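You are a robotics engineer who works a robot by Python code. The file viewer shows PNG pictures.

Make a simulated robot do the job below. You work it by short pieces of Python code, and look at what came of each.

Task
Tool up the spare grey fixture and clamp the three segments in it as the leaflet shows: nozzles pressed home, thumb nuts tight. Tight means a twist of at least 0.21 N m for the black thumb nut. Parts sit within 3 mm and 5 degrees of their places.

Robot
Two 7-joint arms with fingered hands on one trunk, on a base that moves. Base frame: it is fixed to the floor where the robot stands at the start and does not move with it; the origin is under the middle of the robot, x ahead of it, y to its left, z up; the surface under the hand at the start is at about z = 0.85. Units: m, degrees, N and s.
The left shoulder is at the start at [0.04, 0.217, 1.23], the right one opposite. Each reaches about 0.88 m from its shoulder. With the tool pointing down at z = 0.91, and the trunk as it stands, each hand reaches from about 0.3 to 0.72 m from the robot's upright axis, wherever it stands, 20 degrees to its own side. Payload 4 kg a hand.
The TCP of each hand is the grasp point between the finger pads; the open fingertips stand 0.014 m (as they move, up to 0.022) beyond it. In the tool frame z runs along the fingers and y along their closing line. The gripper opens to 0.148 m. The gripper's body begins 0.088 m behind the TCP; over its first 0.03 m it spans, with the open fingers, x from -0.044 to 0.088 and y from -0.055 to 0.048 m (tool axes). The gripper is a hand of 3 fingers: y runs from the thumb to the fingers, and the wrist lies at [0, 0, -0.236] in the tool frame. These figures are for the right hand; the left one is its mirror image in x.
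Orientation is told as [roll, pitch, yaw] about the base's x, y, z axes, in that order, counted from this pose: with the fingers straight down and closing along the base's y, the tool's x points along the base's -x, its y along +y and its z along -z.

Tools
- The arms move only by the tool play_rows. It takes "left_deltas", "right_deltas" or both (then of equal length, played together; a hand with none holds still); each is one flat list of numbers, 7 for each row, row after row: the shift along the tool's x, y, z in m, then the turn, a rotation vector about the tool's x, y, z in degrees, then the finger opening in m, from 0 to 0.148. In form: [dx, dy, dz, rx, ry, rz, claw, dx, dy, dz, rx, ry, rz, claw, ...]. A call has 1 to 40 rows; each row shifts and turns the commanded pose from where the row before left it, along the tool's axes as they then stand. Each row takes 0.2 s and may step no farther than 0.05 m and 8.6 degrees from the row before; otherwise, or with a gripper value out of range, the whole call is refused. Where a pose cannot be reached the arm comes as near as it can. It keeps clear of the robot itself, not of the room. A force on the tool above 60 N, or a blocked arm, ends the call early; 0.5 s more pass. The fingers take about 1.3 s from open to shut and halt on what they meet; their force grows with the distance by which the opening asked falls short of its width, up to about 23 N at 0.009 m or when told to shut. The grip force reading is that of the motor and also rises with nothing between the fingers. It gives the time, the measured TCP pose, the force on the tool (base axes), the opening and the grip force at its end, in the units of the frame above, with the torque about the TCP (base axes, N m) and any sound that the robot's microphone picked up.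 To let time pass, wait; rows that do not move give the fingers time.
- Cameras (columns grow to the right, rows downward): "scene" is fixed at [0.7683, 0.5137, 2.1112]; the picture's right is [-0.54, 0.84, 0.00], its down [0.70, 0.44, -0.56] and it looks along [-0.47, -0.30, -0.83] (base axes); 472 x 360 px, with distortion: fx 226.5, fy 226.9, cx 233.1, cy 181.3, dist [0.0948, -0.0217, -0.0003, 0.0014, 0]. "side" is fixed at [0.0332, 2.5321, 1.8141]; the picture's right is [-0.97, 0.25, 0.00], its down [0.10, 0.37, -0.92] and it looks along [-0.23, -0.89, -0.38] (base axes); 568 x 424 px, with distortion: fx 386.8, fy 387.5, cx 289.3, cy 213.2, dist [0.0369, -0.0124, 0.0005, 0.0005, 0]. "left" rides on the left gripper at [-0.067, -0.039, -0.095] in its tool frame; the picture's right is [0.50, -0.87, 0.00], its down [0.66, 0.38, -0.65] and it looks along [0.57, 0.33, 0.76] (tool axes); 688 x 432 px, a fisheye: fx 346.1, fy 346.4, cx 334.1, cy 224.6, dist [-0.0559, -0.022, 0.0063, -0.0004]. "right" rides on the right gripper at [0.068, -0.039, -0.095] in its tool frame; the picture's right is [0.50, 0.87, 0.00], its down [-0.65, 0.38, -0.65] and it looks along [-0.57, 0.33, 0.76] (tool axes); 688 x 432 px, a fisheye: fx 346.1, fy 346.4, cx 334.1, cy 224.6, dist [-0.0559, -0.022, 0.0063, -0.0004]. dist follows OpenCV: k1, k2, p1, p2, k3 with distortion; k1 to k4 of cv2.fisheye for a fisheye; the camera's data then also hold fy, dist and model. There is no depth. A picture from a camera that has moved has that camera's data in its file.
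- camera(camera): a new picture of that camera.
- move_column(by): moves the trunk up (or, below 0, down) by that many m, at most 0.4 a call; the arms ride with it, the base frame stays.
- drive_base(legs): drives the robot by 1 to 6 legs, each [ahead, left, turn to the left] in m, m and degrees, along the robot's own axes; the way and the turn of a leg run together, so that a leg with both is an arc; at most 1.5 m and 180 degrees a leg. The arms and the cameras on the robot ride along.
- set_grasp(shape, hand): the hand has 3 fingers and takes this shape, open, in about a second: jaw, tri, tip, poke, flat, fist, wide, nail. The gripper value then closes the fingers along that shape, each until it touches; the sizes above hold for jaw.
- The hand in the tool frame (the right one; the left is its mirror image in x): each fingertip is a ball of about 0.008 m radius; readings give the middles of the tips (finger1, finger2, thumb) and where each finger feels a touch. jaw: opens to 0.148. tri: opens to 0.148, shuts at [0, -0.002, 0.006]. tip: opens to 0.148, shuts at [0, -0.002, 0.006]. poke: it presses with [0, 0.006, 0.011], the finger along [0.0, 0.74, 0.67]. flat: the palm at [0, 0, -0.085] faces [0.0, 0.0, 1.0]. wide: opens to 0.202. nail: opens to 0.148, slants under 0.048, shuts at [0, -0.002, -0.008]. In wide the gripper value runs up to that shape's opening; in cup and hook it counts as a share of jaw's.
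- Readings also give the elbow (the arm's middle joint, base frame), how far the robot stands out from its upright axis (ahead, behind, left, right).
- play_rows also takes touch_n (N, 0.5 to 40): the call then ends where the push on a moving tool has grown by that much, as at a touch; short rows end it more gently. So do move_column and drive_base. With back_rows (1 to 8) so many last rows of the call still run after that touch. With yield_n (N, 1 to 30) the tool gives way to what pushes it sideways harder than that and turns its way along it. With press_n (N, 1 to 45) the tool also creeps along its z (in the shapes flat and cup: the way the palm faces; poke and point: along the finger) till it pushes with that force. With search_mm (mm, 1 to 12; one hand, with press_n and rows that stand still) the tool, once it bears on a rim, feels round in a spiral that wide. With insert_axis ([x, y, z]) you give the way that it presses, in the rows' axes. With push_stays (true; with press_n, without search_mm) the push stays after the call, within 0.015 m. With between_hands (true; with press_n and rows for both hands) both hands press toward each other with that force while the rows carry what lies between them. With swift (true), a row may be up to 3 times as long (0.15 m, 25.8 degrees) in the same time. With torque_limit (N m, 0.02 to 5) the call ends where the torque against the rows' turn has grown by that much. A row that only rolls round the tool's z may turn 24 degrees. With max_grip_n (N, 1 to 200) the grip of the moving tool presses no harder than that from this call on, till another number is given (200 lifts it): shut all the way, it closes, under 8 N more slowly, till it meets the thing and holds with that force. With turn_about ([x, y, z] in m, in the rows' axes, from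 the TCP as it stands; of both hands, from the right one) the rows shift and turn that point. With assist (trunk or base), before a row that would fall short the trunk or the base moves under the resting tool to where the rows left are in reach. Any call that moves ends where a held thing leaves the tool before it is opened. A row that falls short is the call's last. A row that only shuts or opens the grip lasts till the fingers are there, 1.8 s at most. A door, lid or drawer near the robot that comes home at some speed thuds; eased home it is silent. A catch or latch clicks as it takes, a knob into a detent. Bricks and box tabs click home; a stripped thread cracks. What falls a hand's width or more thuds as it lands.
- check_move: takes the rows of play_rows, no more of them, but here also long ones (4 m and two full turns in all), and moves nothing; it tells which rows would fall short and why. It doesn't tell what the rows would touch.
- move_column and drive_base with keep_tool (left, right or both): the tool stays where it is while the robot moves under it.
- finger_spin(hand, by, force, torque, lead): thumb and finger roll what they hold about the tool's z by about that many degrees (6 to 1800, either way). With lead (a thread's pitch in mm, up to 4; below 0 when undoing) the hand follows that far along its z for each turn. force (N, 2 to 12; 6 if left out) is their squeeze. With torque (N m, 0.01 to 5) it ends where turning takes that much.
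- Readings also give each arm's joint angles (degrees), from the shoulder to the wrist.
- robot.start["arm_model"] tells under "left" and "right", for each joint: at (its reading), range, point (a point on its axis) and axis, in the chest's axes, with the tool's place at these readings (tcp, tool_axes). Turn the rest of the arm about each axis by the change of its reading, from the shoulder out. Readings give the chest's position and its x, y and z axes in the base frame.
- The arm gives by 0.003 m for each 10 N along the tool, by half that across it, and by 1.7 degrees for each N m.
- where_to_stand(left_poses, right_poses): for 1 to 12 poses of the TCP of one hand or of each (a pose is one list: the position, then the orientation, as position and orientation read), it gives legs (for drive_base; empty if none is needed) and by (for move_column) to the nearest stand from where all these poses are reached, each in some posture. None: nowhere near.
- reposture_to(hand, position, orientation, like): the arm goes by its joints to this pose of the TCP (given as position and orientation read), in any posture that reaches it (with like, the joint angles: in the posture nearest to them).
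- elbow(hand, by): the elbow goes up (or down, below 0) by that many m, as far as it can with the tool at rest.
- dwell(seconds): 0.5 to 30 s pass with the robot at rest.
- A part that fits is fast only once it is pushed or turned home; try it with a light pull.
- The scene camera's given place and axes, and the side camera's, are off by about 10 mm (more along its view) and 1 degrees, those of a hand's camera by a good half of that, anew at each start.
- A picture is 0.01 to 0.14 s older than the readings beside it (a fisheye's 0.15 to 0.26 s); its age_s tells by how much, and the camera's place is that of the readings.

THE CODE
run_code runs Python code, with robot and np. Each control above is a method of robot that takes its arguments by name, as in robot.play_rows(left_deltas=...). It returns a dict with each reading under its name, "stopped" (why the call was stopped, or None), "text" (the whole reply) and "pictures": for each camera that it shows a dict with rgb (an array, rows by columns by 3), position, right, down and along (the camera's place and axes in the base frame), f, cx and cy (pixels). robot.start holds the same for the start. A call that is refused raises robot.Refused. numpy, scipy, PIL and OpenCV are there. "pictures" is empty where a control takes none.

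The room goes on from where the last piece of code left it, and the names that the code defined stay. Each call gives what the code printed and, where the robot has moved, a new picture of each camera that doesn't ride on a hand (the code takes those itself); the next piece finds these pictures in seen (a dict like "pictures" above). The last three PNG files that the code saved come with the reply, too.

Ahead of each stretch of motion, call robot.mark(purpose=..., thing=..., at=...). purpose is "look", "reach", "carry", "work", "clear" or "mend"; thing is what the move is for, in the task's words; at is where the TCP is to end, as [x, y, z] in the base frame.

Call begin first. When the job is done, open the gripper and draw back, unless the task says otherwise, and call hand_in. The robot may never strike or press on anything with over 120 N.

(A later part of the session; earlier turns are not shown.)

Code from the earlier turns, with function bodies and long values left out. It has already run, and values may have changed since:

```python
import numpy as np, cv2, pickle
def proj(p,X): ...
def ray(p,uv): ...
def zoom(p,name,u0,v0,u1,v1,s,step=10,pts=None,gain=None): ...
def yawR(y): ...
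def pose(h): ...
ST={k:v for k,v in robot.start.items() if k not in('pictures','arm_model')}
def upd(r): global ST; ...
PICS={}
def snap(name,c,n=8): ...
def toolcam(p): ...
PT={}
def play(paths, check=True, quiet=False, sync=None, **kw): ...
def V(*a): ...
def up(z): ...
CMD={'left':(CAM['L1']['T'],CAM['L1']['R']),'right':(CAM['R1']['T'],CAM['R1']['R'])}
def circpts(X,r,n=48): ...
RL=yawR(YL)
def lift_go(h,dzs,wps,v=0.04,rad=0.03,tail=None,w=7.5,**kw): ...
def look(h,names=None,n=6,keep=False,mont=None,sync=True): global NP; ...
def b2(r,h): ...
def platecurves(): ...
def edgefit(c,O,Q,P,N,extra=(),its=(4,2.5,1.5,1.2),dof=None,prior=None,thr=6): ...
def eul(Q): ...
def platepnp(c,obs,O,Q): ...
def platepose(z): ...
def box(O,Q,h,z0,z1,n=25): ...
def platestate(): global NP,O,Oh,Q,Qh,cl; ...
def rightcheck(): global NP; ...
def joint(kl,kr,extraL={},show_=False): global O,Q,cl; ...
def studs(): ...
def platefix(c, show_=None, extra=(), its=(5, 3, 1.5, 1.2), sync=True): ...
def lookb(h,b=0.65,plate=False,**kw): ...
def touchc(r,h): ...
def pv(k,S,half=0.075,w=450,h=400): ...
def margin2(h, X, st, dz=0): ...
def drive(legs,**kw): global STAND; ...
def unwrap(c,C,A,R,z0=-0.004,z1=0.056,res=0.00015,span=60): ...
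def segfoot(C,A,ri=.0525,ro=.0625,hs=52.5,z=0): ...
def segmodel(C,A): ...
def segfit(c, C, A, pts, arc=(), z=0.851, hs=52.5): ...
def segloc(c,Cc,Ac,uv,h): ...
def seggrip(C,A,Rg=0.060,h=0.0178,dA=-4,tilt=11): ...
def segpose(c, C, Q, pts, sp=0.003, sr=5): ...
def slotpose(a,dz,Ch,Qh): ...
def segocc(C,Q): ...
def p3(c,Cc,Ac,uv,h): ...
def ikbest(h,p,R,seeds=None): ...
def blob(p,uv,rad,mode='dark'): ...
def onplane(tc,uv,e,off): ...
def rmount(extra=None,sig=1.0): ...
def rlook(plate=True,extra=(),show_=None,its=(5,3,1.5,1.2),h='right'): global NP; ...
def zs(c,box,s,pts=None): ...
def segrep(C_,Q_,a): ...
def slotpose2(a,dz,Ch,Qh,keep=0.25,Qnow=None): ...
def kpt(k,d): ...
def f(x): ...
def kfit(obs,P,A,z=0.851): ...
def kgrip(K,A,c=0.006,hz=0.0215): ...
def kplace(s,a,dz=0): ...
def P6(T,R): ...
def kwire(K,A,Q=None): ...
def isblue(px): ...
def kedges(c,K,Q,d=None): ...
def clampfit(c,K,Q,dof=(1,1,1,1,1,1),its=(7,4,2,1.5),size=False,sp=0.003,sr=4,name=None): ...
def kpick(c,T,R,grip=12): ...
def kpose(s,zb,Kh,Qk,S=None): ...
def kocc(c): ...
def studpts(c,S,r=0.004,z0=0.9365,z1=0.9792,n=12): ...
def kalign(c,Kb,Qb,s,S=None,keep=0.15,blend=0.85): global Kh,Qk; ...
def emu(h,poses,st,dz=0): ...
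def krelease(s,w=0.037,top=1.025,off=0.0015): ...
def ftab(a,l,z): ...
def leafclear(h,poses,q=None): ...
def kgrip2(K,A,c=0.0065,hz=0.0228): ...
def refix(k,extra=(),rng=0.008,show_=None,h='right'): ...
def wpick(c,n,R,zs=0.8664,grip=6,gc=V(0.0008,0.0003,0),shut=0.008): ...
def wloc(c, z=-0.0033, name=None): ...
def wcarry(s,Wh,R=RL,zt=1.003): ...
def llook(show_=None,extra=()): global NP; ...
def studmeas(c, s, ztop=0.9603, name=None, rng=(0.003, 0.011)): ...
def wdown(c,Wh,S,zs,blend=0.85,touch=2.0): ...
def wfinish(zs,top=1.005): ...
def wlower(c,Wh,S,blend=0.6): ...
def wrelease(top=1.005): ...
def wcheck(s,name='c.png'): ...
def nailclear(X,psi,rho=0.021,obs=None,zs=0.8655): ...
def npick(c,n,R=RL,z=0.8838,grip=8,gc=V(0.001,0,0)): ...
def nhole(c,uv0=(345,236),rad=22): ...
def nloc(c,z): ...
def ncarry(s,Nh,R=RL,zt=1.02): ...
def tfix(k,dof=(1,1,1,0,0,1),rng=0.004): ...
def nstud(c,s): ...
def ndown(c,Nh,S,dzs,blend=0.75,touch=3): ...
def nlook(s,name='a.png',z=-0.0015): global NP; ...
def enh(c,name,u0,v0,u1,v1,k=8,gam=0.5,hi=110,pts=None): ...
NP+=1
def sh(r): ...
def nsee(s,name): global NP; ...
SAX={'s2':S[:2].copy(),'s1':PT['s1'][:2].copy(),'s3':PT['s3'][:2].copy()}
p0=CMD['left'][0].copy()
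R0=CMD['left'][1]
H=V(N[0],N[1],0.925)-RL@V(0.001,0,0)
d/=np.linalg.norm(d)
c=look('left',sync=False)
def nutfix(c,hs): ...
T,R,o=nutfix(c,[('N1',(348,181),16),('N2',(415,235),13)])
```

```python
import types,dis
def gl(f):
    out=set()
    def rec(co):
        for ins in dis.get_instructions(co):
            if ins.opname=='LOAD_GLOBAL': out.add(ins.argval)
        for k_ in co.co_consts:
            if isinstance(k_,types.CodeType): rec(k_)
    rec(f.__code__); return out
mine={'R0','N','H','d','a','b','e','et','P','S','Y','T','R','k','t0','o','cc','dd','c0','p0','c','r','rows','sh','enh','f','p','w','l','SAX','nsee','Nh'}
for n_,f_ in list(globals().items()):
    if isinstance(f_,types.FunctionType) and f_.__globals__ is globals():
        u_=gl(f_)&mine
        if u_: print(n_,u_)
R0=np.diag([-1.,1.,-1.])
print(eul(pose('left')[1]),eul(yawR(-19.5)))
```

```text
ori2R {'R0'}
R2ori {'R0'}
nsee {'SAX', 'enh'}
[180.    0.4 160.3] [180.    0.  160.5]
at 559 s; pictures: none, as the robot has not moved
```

```python
c=look('left',sync=False)
_=nutfix(c,[('N1',(348,181),16),('N2',(415,235),13)])
print(c['T'],eul(c['R']),(c['R'].T@(PT['N1']-c['T'])*1000).round(1))
```

```text
L145 tool [0.5439 0.0686 0.9253] [ 1.000e-02 -3.700e-01 -1.972e+01] d [-0.6  0.4  0.4] used N1 rms 0.05 bad []
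N1 [348.5 180.7] [0.5401 0.07   0.8852] vs known [ 1.1 -0.4  0. ]
N2 [415.2 234.6] [0.4894 0.072  0.8852] vs known [ 1.5 -0.4  0. ]
[0.54386853 0.06859447 0.92534133] [179.99   0.37 160.28] [ 5.5  0.1 40.1]
at 559 s; pictures: none, as the robot has not moved
```

```python
CMD['left']=(CMD['left'][0]+0.4*(c['T']-CMD['left'][0]),CMD['left'][1])
r=npick(c,'N1')
NP+=1; k='L%d'%NP; c1=snap(k,'left',8)
print(nloc(c,-0.0015)[0]*1000 if False else '')
c1c=dict(c); c1c['rgb']=c1['rgb']
Nh,uv,w_,h_=nloc(c1c,-0.0015); print((Nh*1000).round(1),uv,w_,h_)
enh(c1,'m2.png',270,130,430,290,6,1.0,200)
```

```text
t561.4 [0.5389, 0.0698, 0.8821] [0.0, -0.3, -19.7] F[-0.05, -0.1, 0.31] w0.028 g8.0 | left_touch: [[-0.0108, 0.0072, 0.0053], [0.0118, 0.0074, 0.0051], [0.0002, -0.0141, 0.0057]]
[[-0.0167, 0.0102, 0.0042], [0.0175, 0.0102, 0.0051], [0.0004, -0.0205, 0.0053]] [ 0.00056831 -0.00041942]

[ 2.   0.4 -1.5] [347.31547111 235.9443349 ] 22.0 17.0
at 561 s; pictures: scene, side, m2.png
```

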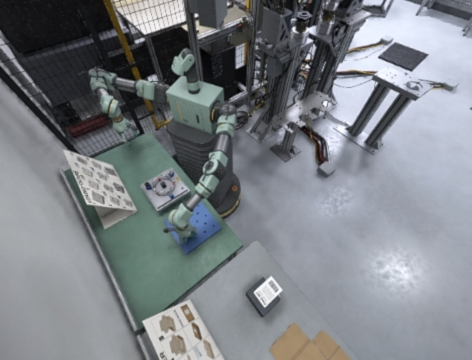

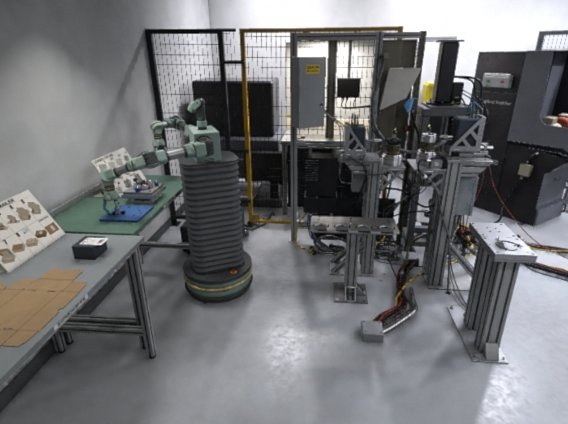

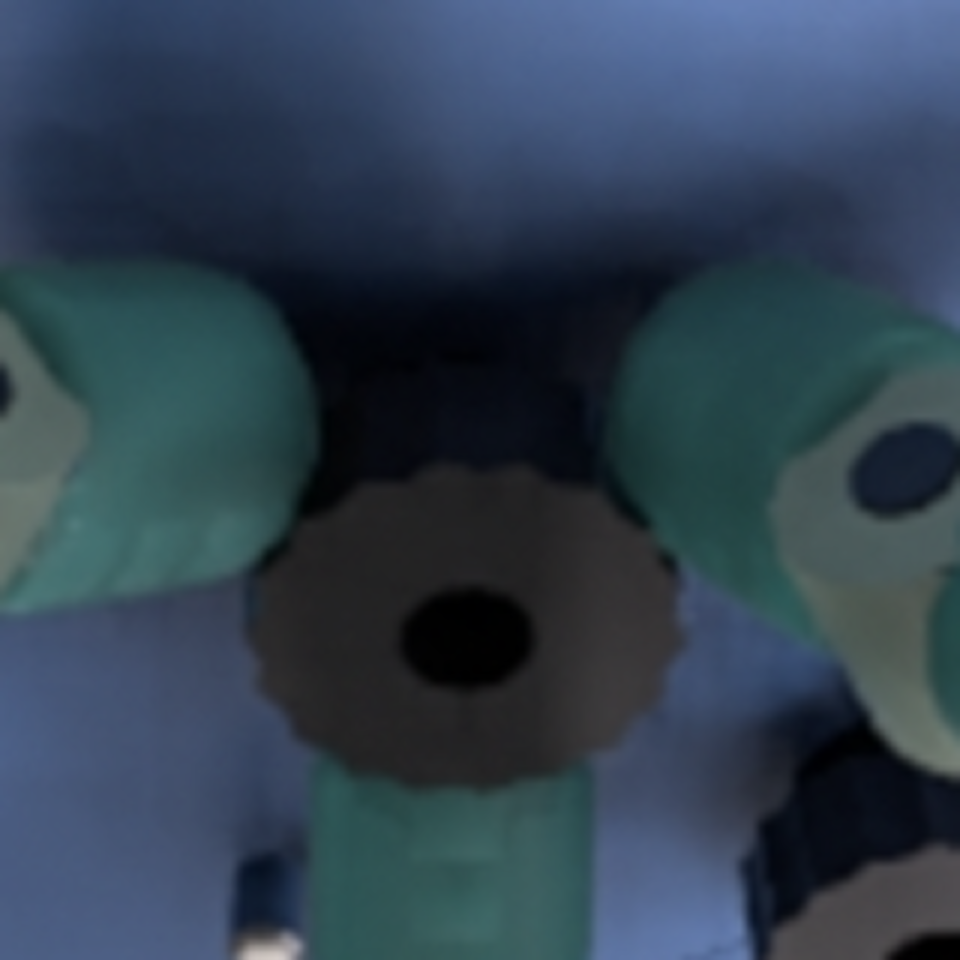

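```python
Nh,uv,w_,h_=nloc(c1c,-0.002)
r=ncarry('s3',Nh)
c,S,Nh=nlook('s3','m3.png',z=-0.002)
```

```text
t565.4 [0.2938, -0.2318, 1.0017] [-0.1, 0.0, -19.8] F[0.3, 1.3, -0.4] w0.028 g8.2 | left_touch: [[-0.0109, 0.007, 0.0052], [0.0115, 0.0068, 0.0054], [0.0, -0.0138, 0.0041]]
L147 fix [ 0.293  -0.2316  1.0025] [ -0.17  -0.04 -19.82] moved [-0.2 -0.1  0.8] vs cmd [-4.2  2.8  0.3] (107, 0.1)
clamp n 71 med 0.33 dims [26.  22.  23.8] hole d 14.8 shift [-0.8  0.6  0. ] rot [ 0.  -0.   0.8]
nut in tool [ 1.4  0.1 -2. ] [347.2 235.5] 21.75 17.25 off stud [-2.7  2.5] top z 1.0045 | on axis: top z 1.0085 side 0.3 clamp yaw 0.8
at 565 s; pictures: scene, side, m3.png
```

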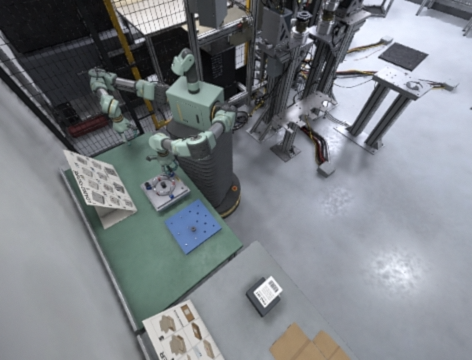

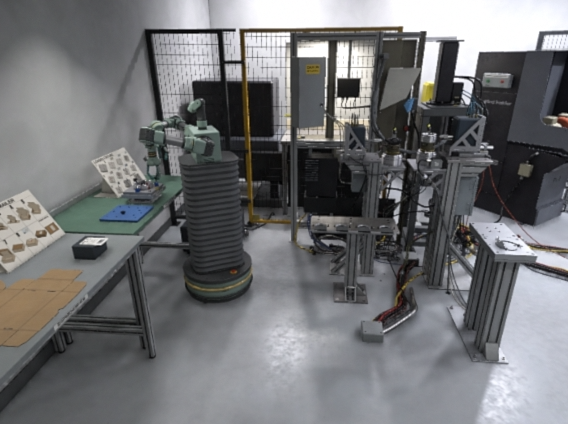

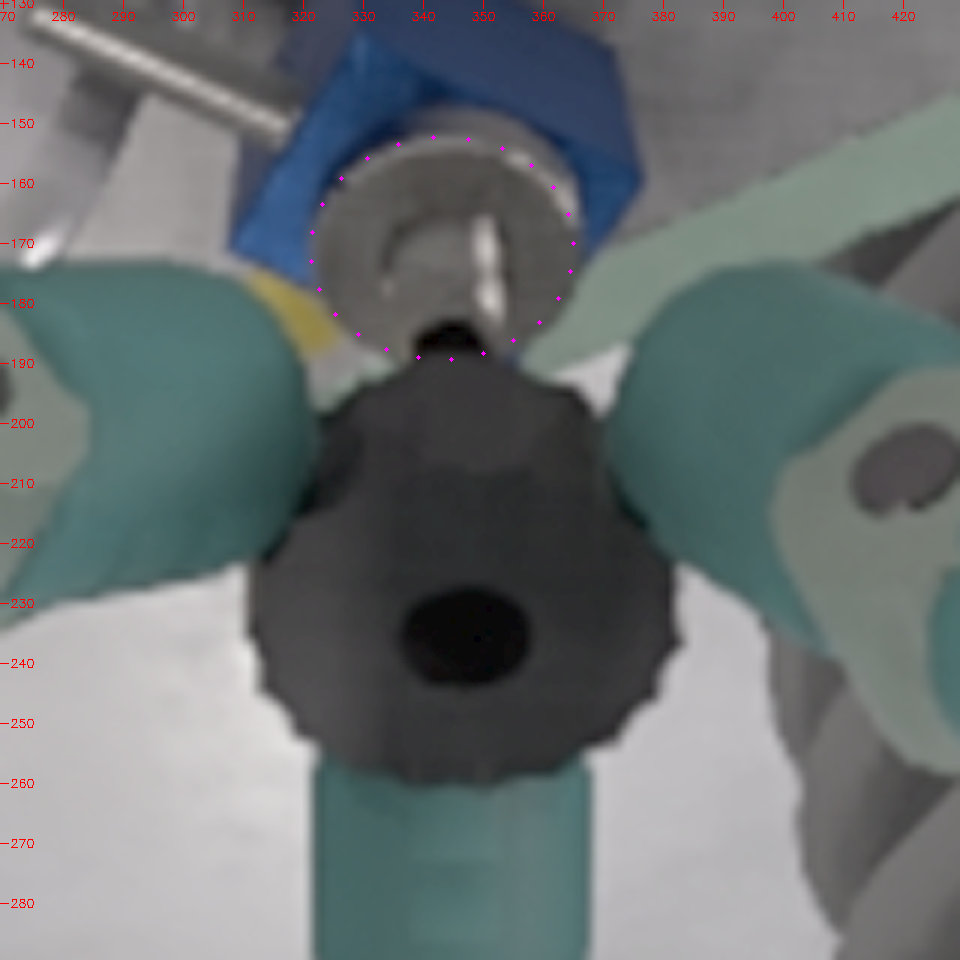

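```python
SAX['s3']=S[:2].copy()
r=ndown(c,Nh,S,[0.002,0.0045],blend=0.85)
c,S,Nh=nlook('s3','m4.png',z=-0.002)
```

```text
t566.9 [0.2962, -0.2339, 0.9976] [-0.1, 0.0, -19.8] F[0.1, 0.5, -0.4] w0.028 g7.5 | left_touch: [[-0.0125, 0.0075, 0.0049], [0.0121, 0.0081, 0.0052], [-0.0003, -0.014, 0.0051]]
L148 fix [ 0.2958 -0.2343  0.9978] [ -0.14  -0.03 -19.94] moved [-0.5  0.1 -0.4] vs cmd [-3.7  2.2  0.1] (106, 0.19)
clamp n 61 med 0.27 dims [26.  22.  23.8] hole d 14.7 shift [-0.9  0.7  0. ] rot [0.  0.  0.7]
nut in tool [ 1.5  0.4 -2. ] [346.6 236. ] 22.25 17.25 off stud [ 0.1 -0.1] top z 0.9998 | on axis: top z 0.9996 side 0.0 clamp yaw 0.7
at 567 s; pictures: scene, side, m4.png
```

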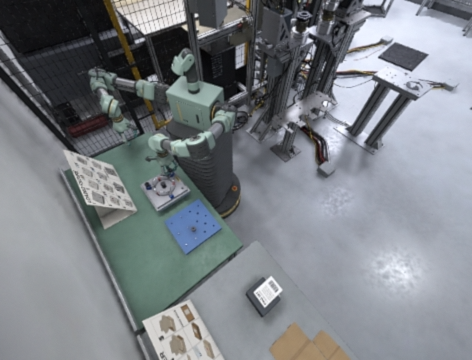

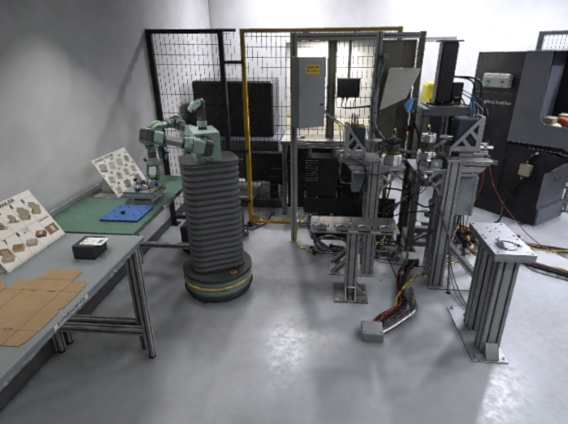

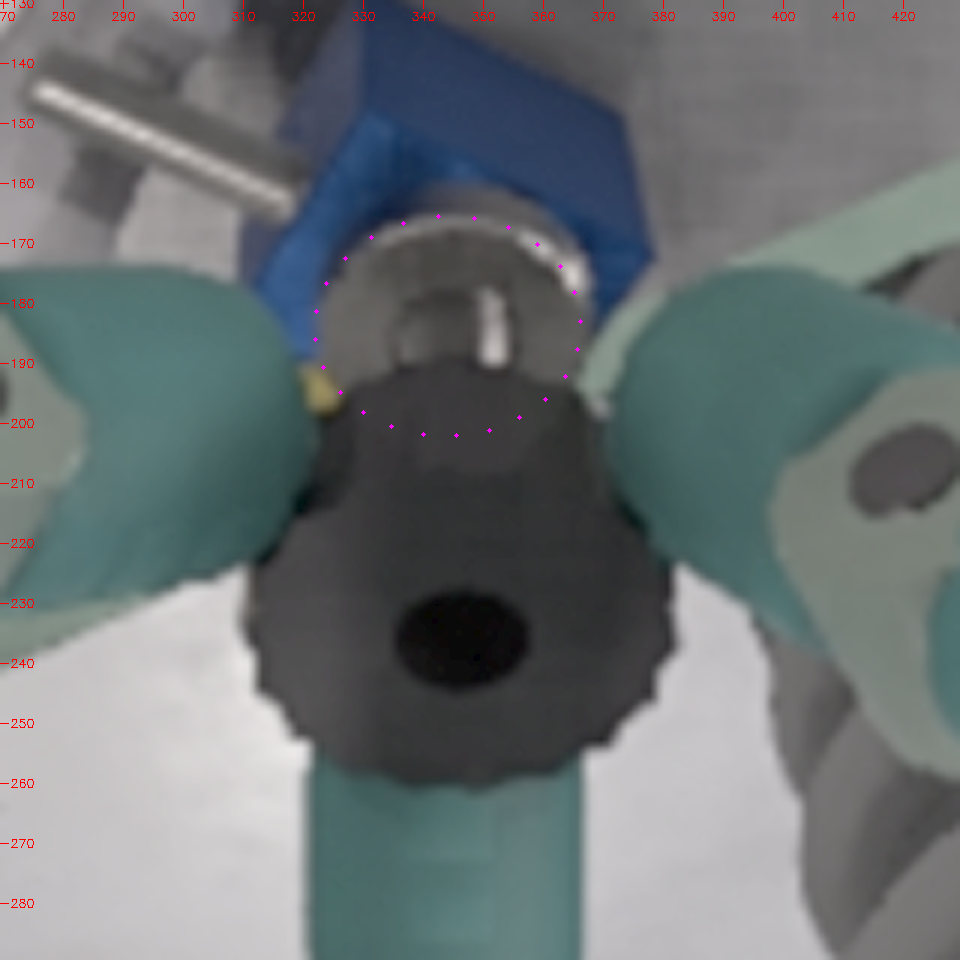

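```python
SAX['s3']=S[:2].copy()
r=ndown(c,Nh,S,[0.003,0.006,0.0085,0.01,0.011],blend=0.0,touch=3)
print(r['stopped'])
c,Y=nsee('s3','m5.png')
print(ST['left_joint angles'],ST["left joints allow a turn about the tool's z of"])
```

```text
t568.1 [0.2958, -0.2351, 0.9877] [-0.1, 0.0, -19.8] F[-0.6, -0.1, 1.9] w0.0281 g8.0 | left_touch: [[-0.0121, 0.007, 0.0047], [0.012, 0.0078, 0.0048], [0.0001, -0.014, 0.0048]]
None
L149 fix [ 0.2959 -0.2351  0.988 ] [ -0.17  -0.05 -19.89] moved [0.  0.3 0.4] vs cmd [-3.6  1.4  1.3] (83, 0.11)
hole [346.4 236.6] 20.5 17.0 top z 0.9894 side 0.3 axis in tool [ 2.   1.1 -1.4]
[107.4, 8.1, -111.3, 113.8, -103.1, 78.1, -37.9] [130.0, -250.0]
at 568 s; pictures: scene, side, m5.png
```

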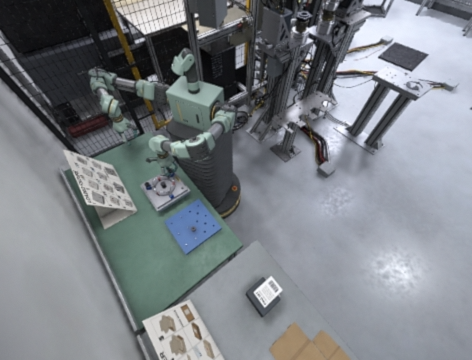

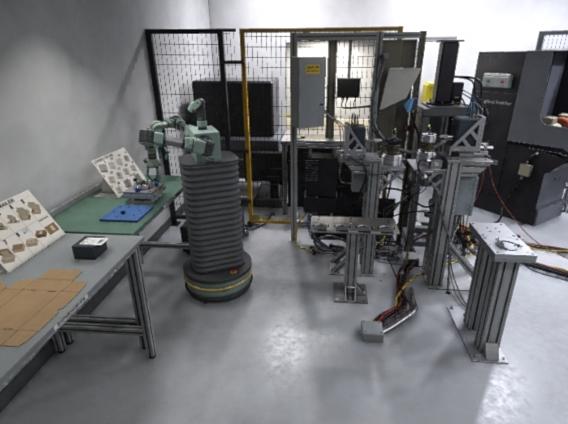

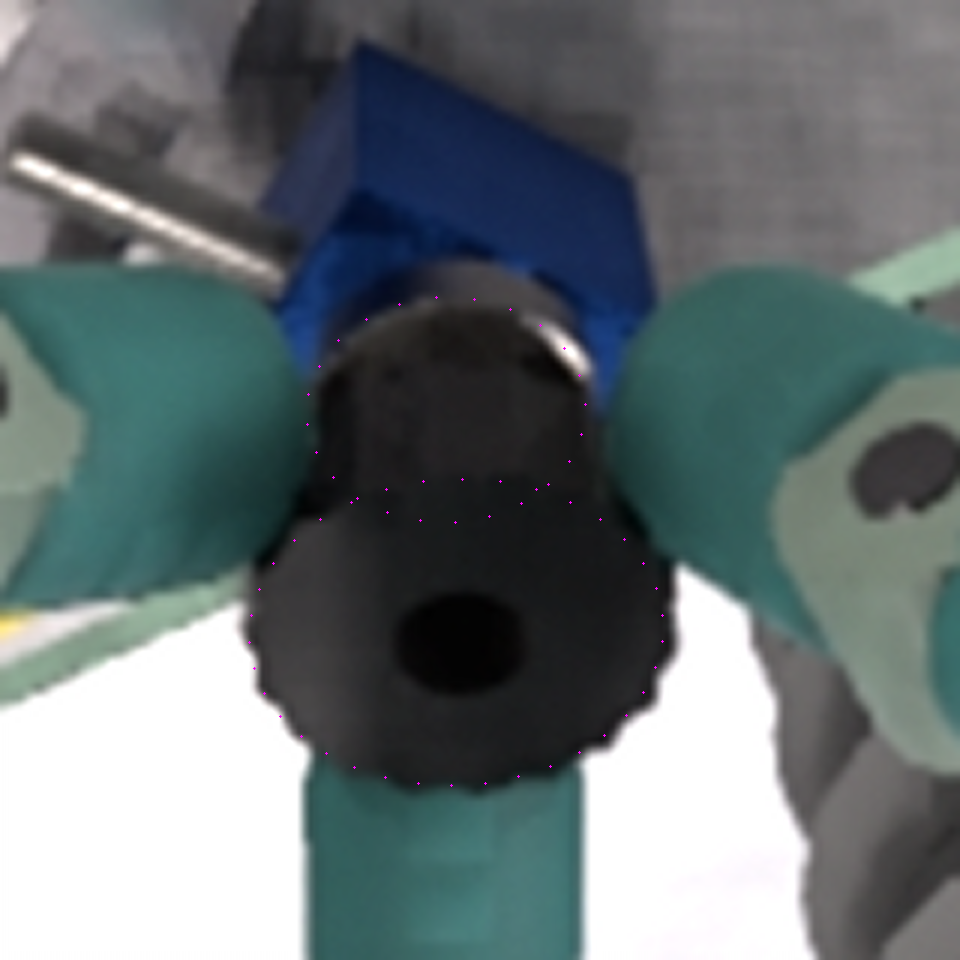

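```python
print([ (j['at'],j['range']) for j in robot.start['arm_model']['left']['joints']] if 'joints' in robot.start['arm_model']['left'] else robot.start['arm_model']['left'])
def turnrows(tot,claw,lead=0.0,mx=23.5,ramp=(8,16)):
    s=np.sign(tot); A=abs(tot); rp=list(ramp); mid=A-2*sum(rp)
    if mid<0: n=int(np.ceil(A/8)); an=[A/n]*n
    else: n=int(np.ceil(mid/mx)); an=rp+([mid/n]*n if n else [])+rp[::-1]
    rows=[]
    for a_ in an: rows+=[0,0,float(lead*a_/A),0,0,float(s*a_),claw]
    return rows
rows=turnrows(120,0.016,0.0004)+turnrows(-315,0.036)
try:
    rr=robot.check_move(left_deltas=rows); print(rr['text'])
except robot.Refused as e_: print('refused',e_)
```

```text
{'at': [105.09, 10.24, -82.27, 92.19, -117.73, 123.61, -48.76], 'range': [[-66.0, 170.0], [-23.0, 147.0], [-147.0, 147.0], [2.0, 144.0], [-164.0, 164.0], [-164.0, 164.0], [-172.0, 172.0]], 'point': [[0.0351, 0.1484, 0.0007], [0.0351, 0.2185, 0.0006], [0.1391, 0.2381, 0.0291], [0.3858, 0.2543, 0.1008], [0.4232, 0.1713, 0.1237], [0.4417, -0.0139, 0.1554], [0.4421, -0.0141, 0.1004]], 'axis': [[0.0, -1.0, 0.0016], [-0.2641, 0.0016, 0.9645], [-0.9491, -0.1781, -0.2596], [0.2848, -0.134, -0.9492], [-0.098, 0.9809, -0.1679], [0.5671, 0.6525, 0.5026], [-0.0069, 0.0023, 1.0]], 'slides': [False, False, False, False, False, False, False], 'tcp': [0.4433, -0.0145, -0.0803], 'tool_axes': [[-1.0, -0.0003, -0.0069], [-0.0003, 1.0, -0.0023], [0.0069, -0.0023, -1.0]]}
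every row is in reach
left fingertips at the last pose, as now bent (base frame): [[0.28, -0.244, 0.981], [0.313, -0.247, 0.981], [0.298, -0.216, 0.981]]
at 568 s; pictures: scene, side
```

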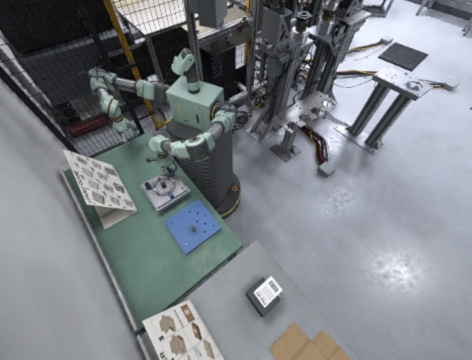

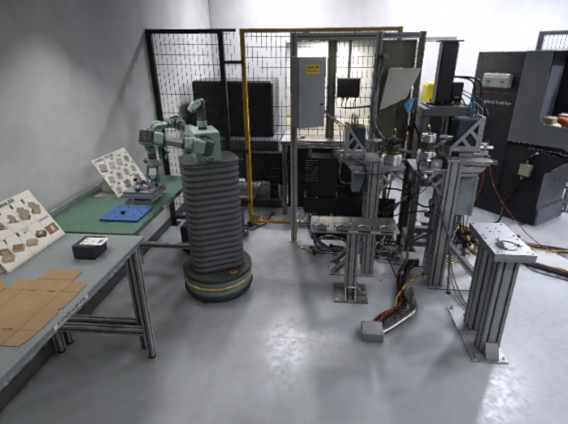

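```python
robot.mark(purpose='work',thing='thumb nut',at=[0.296,-0.235,0.983])
def br(r):
    print('t%.1f'%r['time_s'],r['left_position'],r['left_orientation'],'F',r['left_wrist_force'],'M',r['left_ft_torque'],'w',r['left_gripper_width'],'g',r['left_gripper_force'],'j',r['left_joint angles'],'touch',r.get('left_touch'),'| heard',r.get('heard'),'| stop',r['stopped'])
def fwd(tot,lim=0.12,claw=0.016,lead=None):
    ld=1.25e-3*tot/360 if lead is None else lead
    r=upd(robot.play_rows(left_deltas=turnrows(tot,claw,ld),torque_limit=lim)); br(r); return r
try:
    r=fwd(116)
except robot.Refused as e_: print('refused',e_)
```

```text
t570.2 [0.2957, -0.2367, 0.9883] [0.2, -0.3, -136.2] F [-2.8, 0.9, 4.3] M [0.03, 0.01, 0.01] w 0.0283 g 7.9 j [111.8, 6.0, -116.5, 113.7, -97.3, 70.5, -152.9] touch [[-0.0107, 0.0068, 0.004], [0.0121, 0.0072, 0.005], [0.0004, -0.014, 0.005]] | heard None | stop None
at 570 s; pictures: scene, side
```

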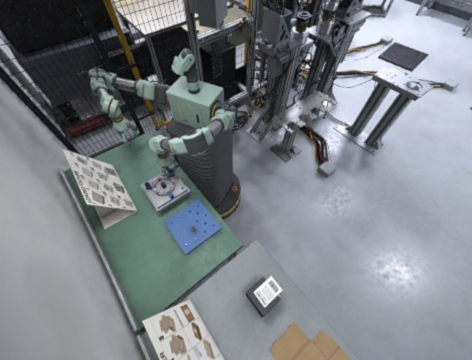

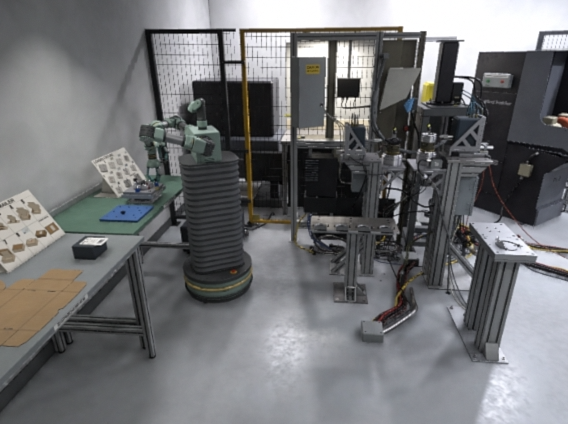

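```python
def back(tot,dw=V(0,0,0),op=0.036,grip=8,cl=0.016):
    et=pose('left')[1].T@dw
    rows=[float(x) for x in et]+[0,0,0,op]+[0,0,0,0,0,0,op]+turnrows(-tot,op)
    for w_ in (0.03,0.023,cl): rows+=[0,0,0,0,0,0,w_]
    r=upd(robot.play_rows(left_deltas=rows,max_grip_n=grip)); br(r); return r
r=back(306,V(-0.0005,0.0002,0.0011))
CMD['left']=pose('left'); c,Y=nsee('s3','m6.png')
```

```text
t576.0 [0.2976, -0.2347, 0.9862] [0.2, 0.2, 170.0] F [-1.2, -0.1, 0.3] M [0.01, 0.04, -0.01] w 0.0271 g 7.4 j [93.4, 11.3, -95.8, 114.0, -120.6, 100.9, 144.6] touch [[-0.0117, 0.0068, 0.0054], [0.0122, 0.0061, 0.0053], [0.0, -0.0139, 0.0046]] | heard None | stop None
L150 fix [ 0.2942 -0.2326  0.9863] [  0.2    0.17 169.95] moved [-2.8  2.2 -0.4] vs cmd [-3.4  2.1  0.1] (109, 0.11)
hole [345.4 237.4] 21.5 16.5 top z 0.9900 side 0.3 axis in tool [ 0.3  0.7 -3.7]
at 576 s; pictures: scene, side, m6.png
```

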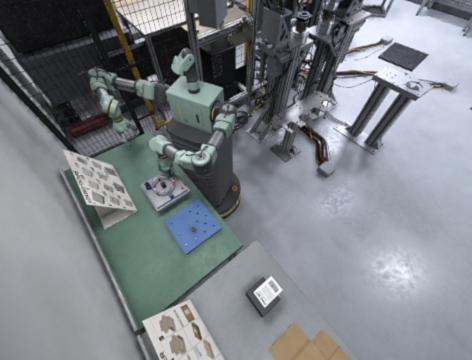

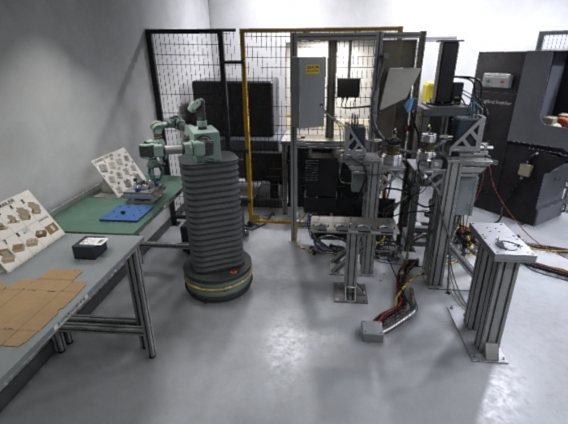

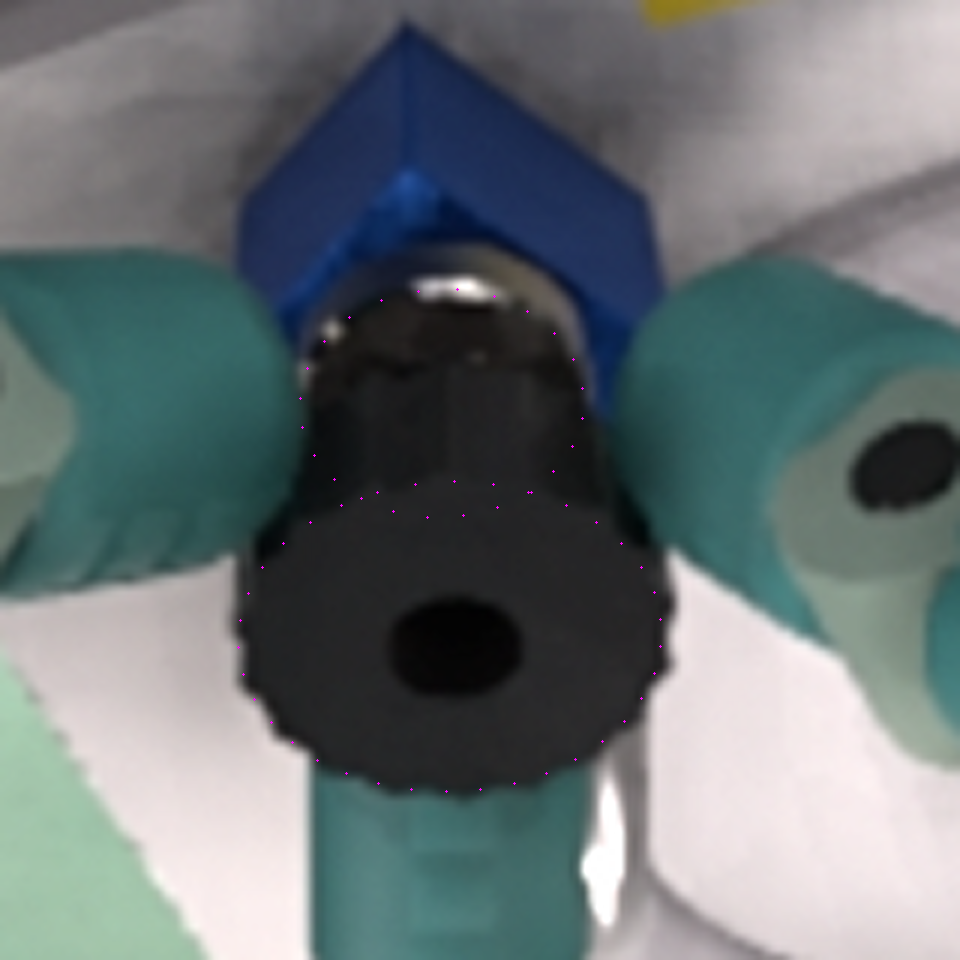

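```python
r=fwd(306)
if not r['stopped']:
    r=back(306,V(0,0,0.0003))
    CMD['left']=pose('left'); c,Y=nsee('s3','m7.png')
```

```text
t579.5 [0.2969, -0.2353, 0.9849] [-0.1, 0.0, -136.1] F [-0.8, 1.0, -0.4] M [0.01, -0.01, 0.1] w 0.0279 g 8.4 j [111.8, 5.7, -116.9, 113.6, -97.4, 70.2, -152.6] touch [[-0.0114, 0.0065, 0.006], [0.0111, 0.0065, 0.0051], [0.0007, -0.0142, 0.0048]] | heard None | stop None
t585.7 [0.2972, -0.2345, 0.9864] [0.0, 0.0, 169.9] F [-0.2, -1.3, 0.0] M [0.04, 0.0, 0.02] w 0.0282 g 7.3 j [93.6, 11.1, -96.3, 113.8, -120.3, 100.2, 144.8] touch [[-0.0134, 0.007, 0.0056], [0.0111, 0.0073, 0.0049], [-0.0006, -0.0141, 0.0046]] | heard None | stop None
L151 fix [ 0.2939 -0.2337  0.9868] [-0.000e+00  7.000e-02  1.699e+02] moved [-3.4  1.6  0. ] vs cmd [-3.3  0.8  0.4] (105, 0.1)
hole [346.6 234.5] 21.5 16.75 top z 0.9895 side 0.3 axis in tool [ 0.4 -0.5 -2.6]
at 586 s; pictures: scene, side, m7.png
```

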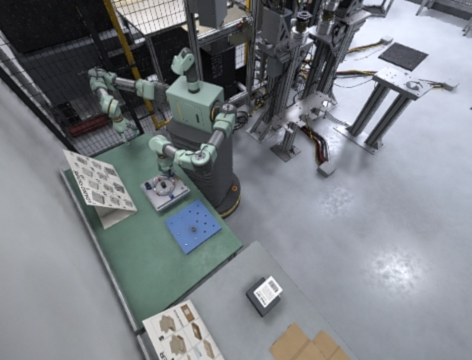

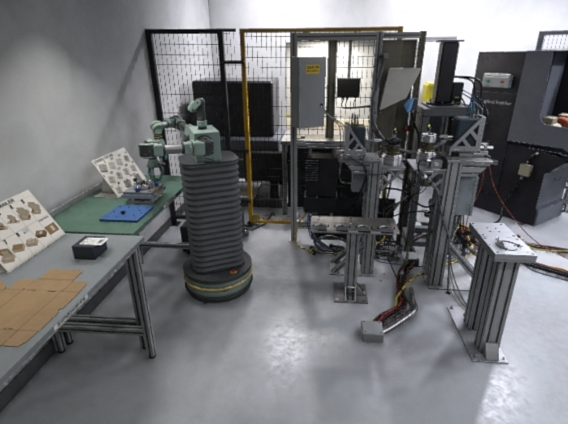

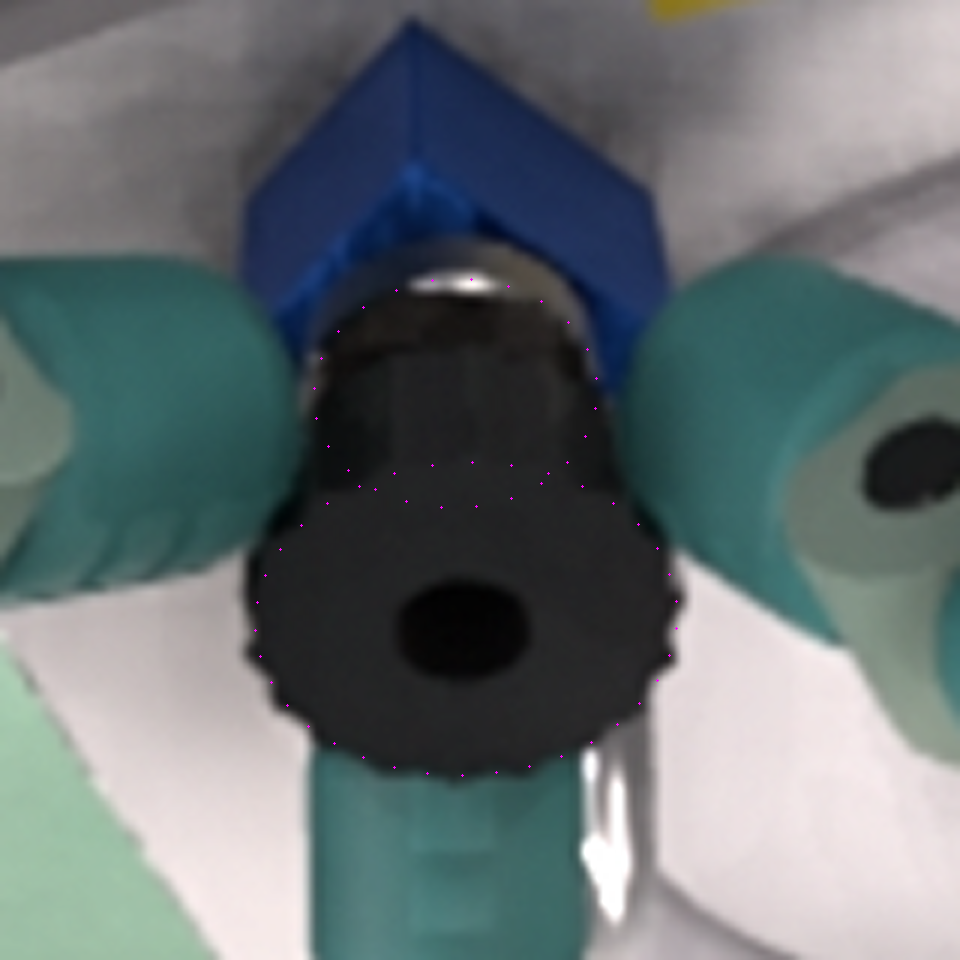

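```python
r=fwd(306,lim=0.14)
CMD['left']=pose('left'); c,Y=nsee('s3','m8.png')
```

```text
t589.2 [0.2956, -0.2349, 0.9855] [0.1, -0.2, -136.0] F [2.9, 3.4, 0.2] M [0.06, -0.01, 0.01] w 0.0269 g 8.2 j [111.8, 5.6, -117.2, 113.8, -97.4, 69.7, -152.1] touch [[-0.0122, 0.0076, 0.0047], [0.0124, 0.0061, 0.0048], [0.0003, -0.0142, 0.0064]] | heard None | stop None
L152 fix [ 0.2937 -0.2347  0.9859] [ 1.1000e-01 -2.0000e-01 -1.3421e+02] moved [-2.   0.4  0.7] vs cmd [-1.9  0.2  0.4] (75, 0.11)
hole [346.5 235.4] 19.5 16.75 top z 0.9880 side 0.7 axis in tool [ 1.5 -0.4 -2.1]
at 589 s; pictures: scene, side, m8.png
```

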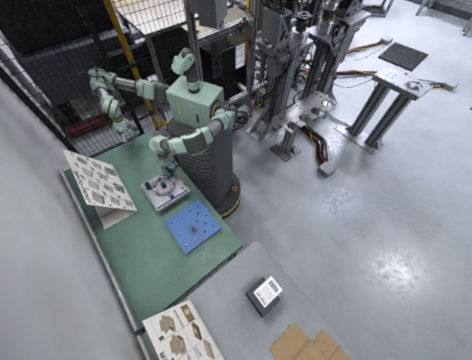

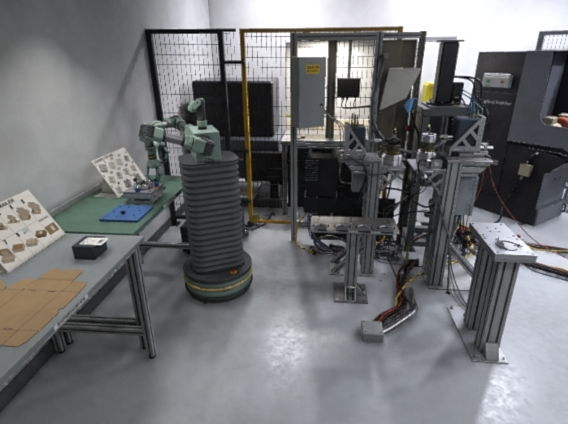

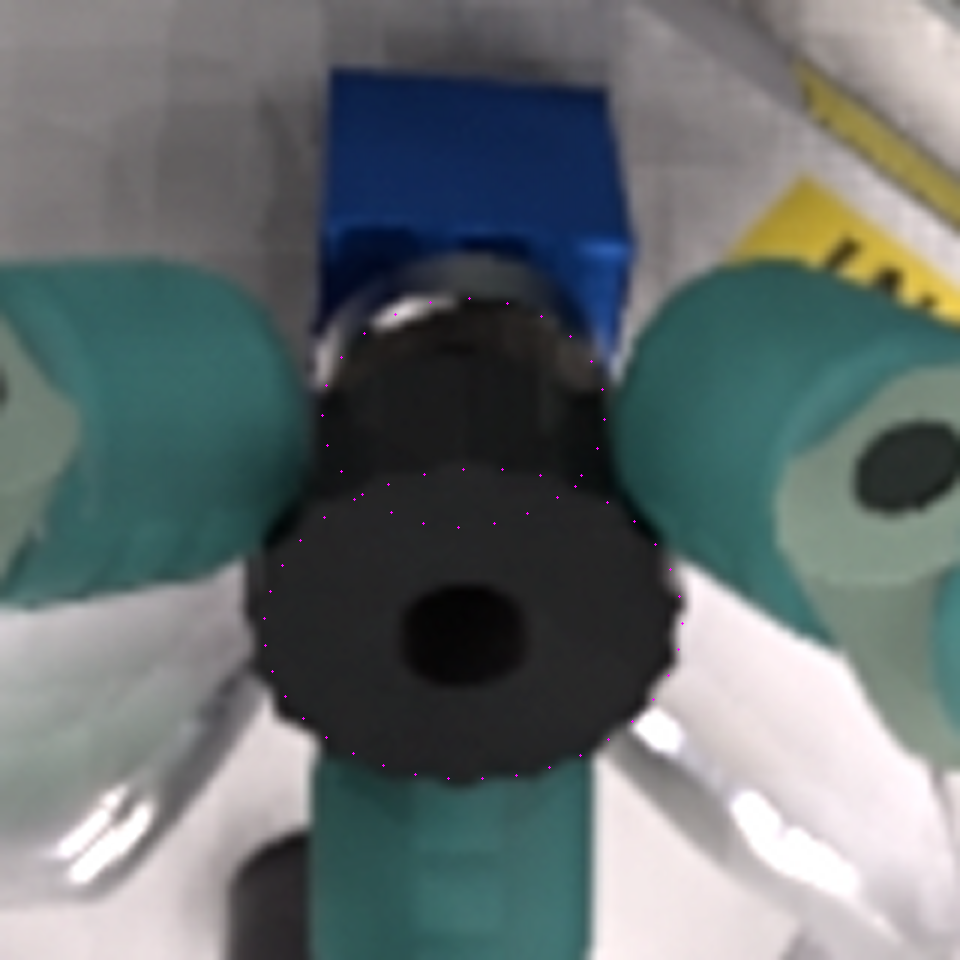

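```python
for i_ in range(2):
    r=back(306,V(0.0003,0.0003,0.0) if i_==0 else V(0,0,0.0002))
    r=fwd(306,lim=0.14)
    if r['stopped']: break
CMD['left']=pose('left'); c,Y=nsee('s3','m9.png')
```

```text
t595.1 [0.296, -0.2347, 0.985] [0.1, 0.1, 169.9] F [-0.9, -1.4, 0.6] M [0.0, 0.01, -0.03] w 0.0291 g 5.0 j [93.9, 11.2, -96.4, 113.7, -119.9, 100.0, 144.7] touch [[-0.0133, 0.0069, 0.0054], [0.0115, 0.0059, 0.005], [-0.0001, -0.0138, 0.0048]] | heard None | stop None
t598.7 [0.2958, -0.235, 0.9841] [0.1, 0.0, -136.0] F [1.5, 0.1, 0.4] M [-0.01, 0.02, 0.02] w 0.0284 g 6.7 j [112.5, 5.5, -117.8, 113.8, -96.6, 68.9, -152.2] touch [[-0.0133, 0.0062, 0.006], [0.0111, 0.006, 0.0049], [-0.0006, -0.0139, 0.0058]] | heard None | stop None
t604.4 [0.2967, -0.2348, 0.9845] [0.0, 0.2, 169.9] F [-1.1, -1.5, 0.3] M [-0.02, 0.01, 0.01] w 0.0306 g 5.7 j [95.1, 11.0, -97.6, 113.7, -118.4, 98.3, 145.5] touch [[-0.0126, 0.0066, 0.0048], [0.0116, 0.0069, 0.0043], [-0.0015, -0.014, 0.0048]] | heard None | stop None
t607.9 [0.297, -0.2368, 0.9837] [0.4, -0.2, -135.8] F [-0.5, -0.3, -0.1] M [0.01, 0.01, 0.03] w 0.0287 g 5.8 j [112.3, 5.8, -117.5, 113.7, -96.7, 69.0, -152.3] touch [[-0.0132, 0.0057, 0.0058], [0.0115, 0.0071, 0.0039], [0.0002, -0.0156, 0.0051]] | heard None | stop None
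L153 fix [ 0.294  -0.2344  0.984 ] [   0.4    -0.2  -135.37] moved [-3.4  1.6  0.3] vs cmd [-3.   2.4  0.3] (72, 0.11)
hole [347.1 234. ] 20.25 16.75 top z 0.9857 side 0.4 axis in tool [ 1.1 -0.5 -1.7]
at 608 s; pictures: scene, side, m9.png
```

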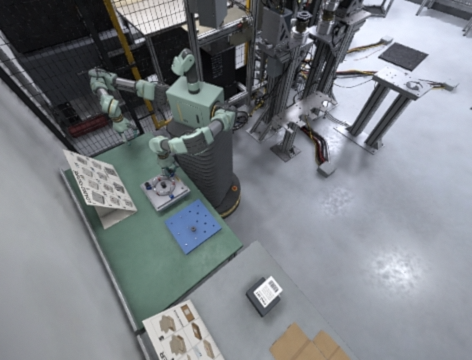

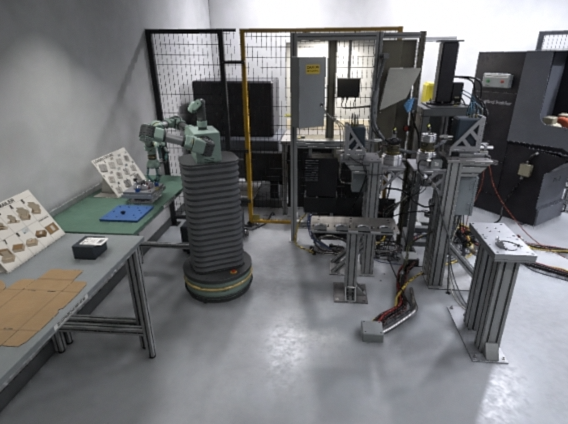

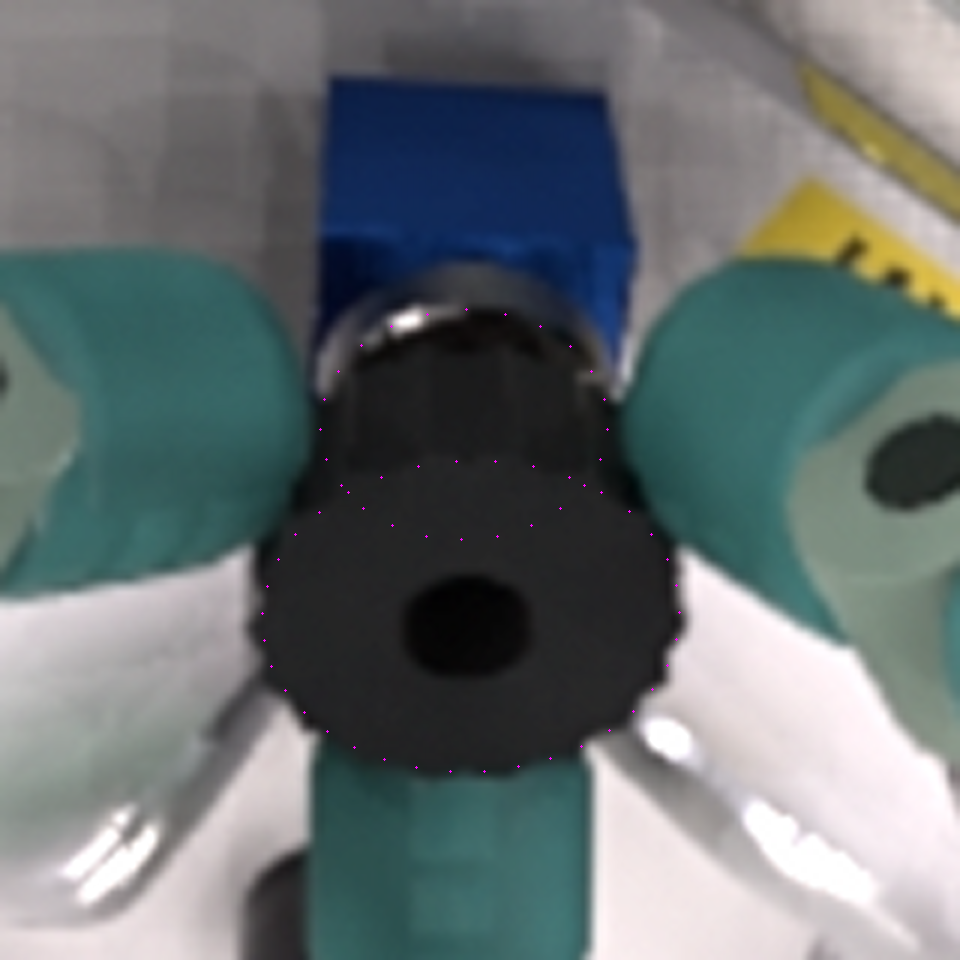

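```python
r=back(306,V(0,0,0.0002),grip=15,cl=0.014)
def fwd2(tot,lim,step,claw=0.014):
    n=int(np.ceil(tot/step)); rows=[0,0,1.25e-3*tot/360/n,0,0,tot/n,claw]*n
    r=upd(robot.play_rows(left_deltas=rows,torque_limit=lim)); br(r); return r
r=fwd2(306,0.11,12)
CMD['left']=pose('left'); c,Y=nsee('s3','m10.png')
```

```text
t613.3 [0.2966, -0.2369, 0.9835] [0.1, 0.0, 169.7] F [-1.0, -0.6, 0.1] M [0.02, 0.01, 0.02] w 0.0303 g 10.8 j [94.8, 10.9, -98.1, 113.6, -118.6, 97.8, 145.5] touch [[-0.0122, 0.0072, 0.0036], [0.0115, 0.006, 0.0037], [0.0003, -0.0139, 0.0044]] | heard None | stop None
t616.9 [0.2953, -0.2349, 0.9826] [0.1, 0.0, 6.4] F [-2.5, 0.3, -0.1] M [-0.03, 0.07, 0.14] w 0.0306 g 15.3 j [106.5, 7.8, -111.6, 113.6, -104.1, 78.2, -11.4] touch [[-0.0113, 0.0074, 0.0038], [0.0125, 0.0053, 0.0039], [-0.0017, -0.0132, 0.0042]] | heard None | stop stopped in row 15 (left hand): the torque grew by the amount asked; the commanded pose is now the measured one
L154 fix [ 0.2968 -0.2344  0.9826] [ 0.11 -0.    5.84] moved [ 0.5  0.4 -0.5] vs cmd [1.5 0.5 0. ] (107, 0.19)
hole [347.2 237.7] 21.25 16.75 top z 0.9843 side 0.7 axis in tool [ 2.3  1.3 -1.7]
at 617 s; pictures: scene, side, m10.png
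```

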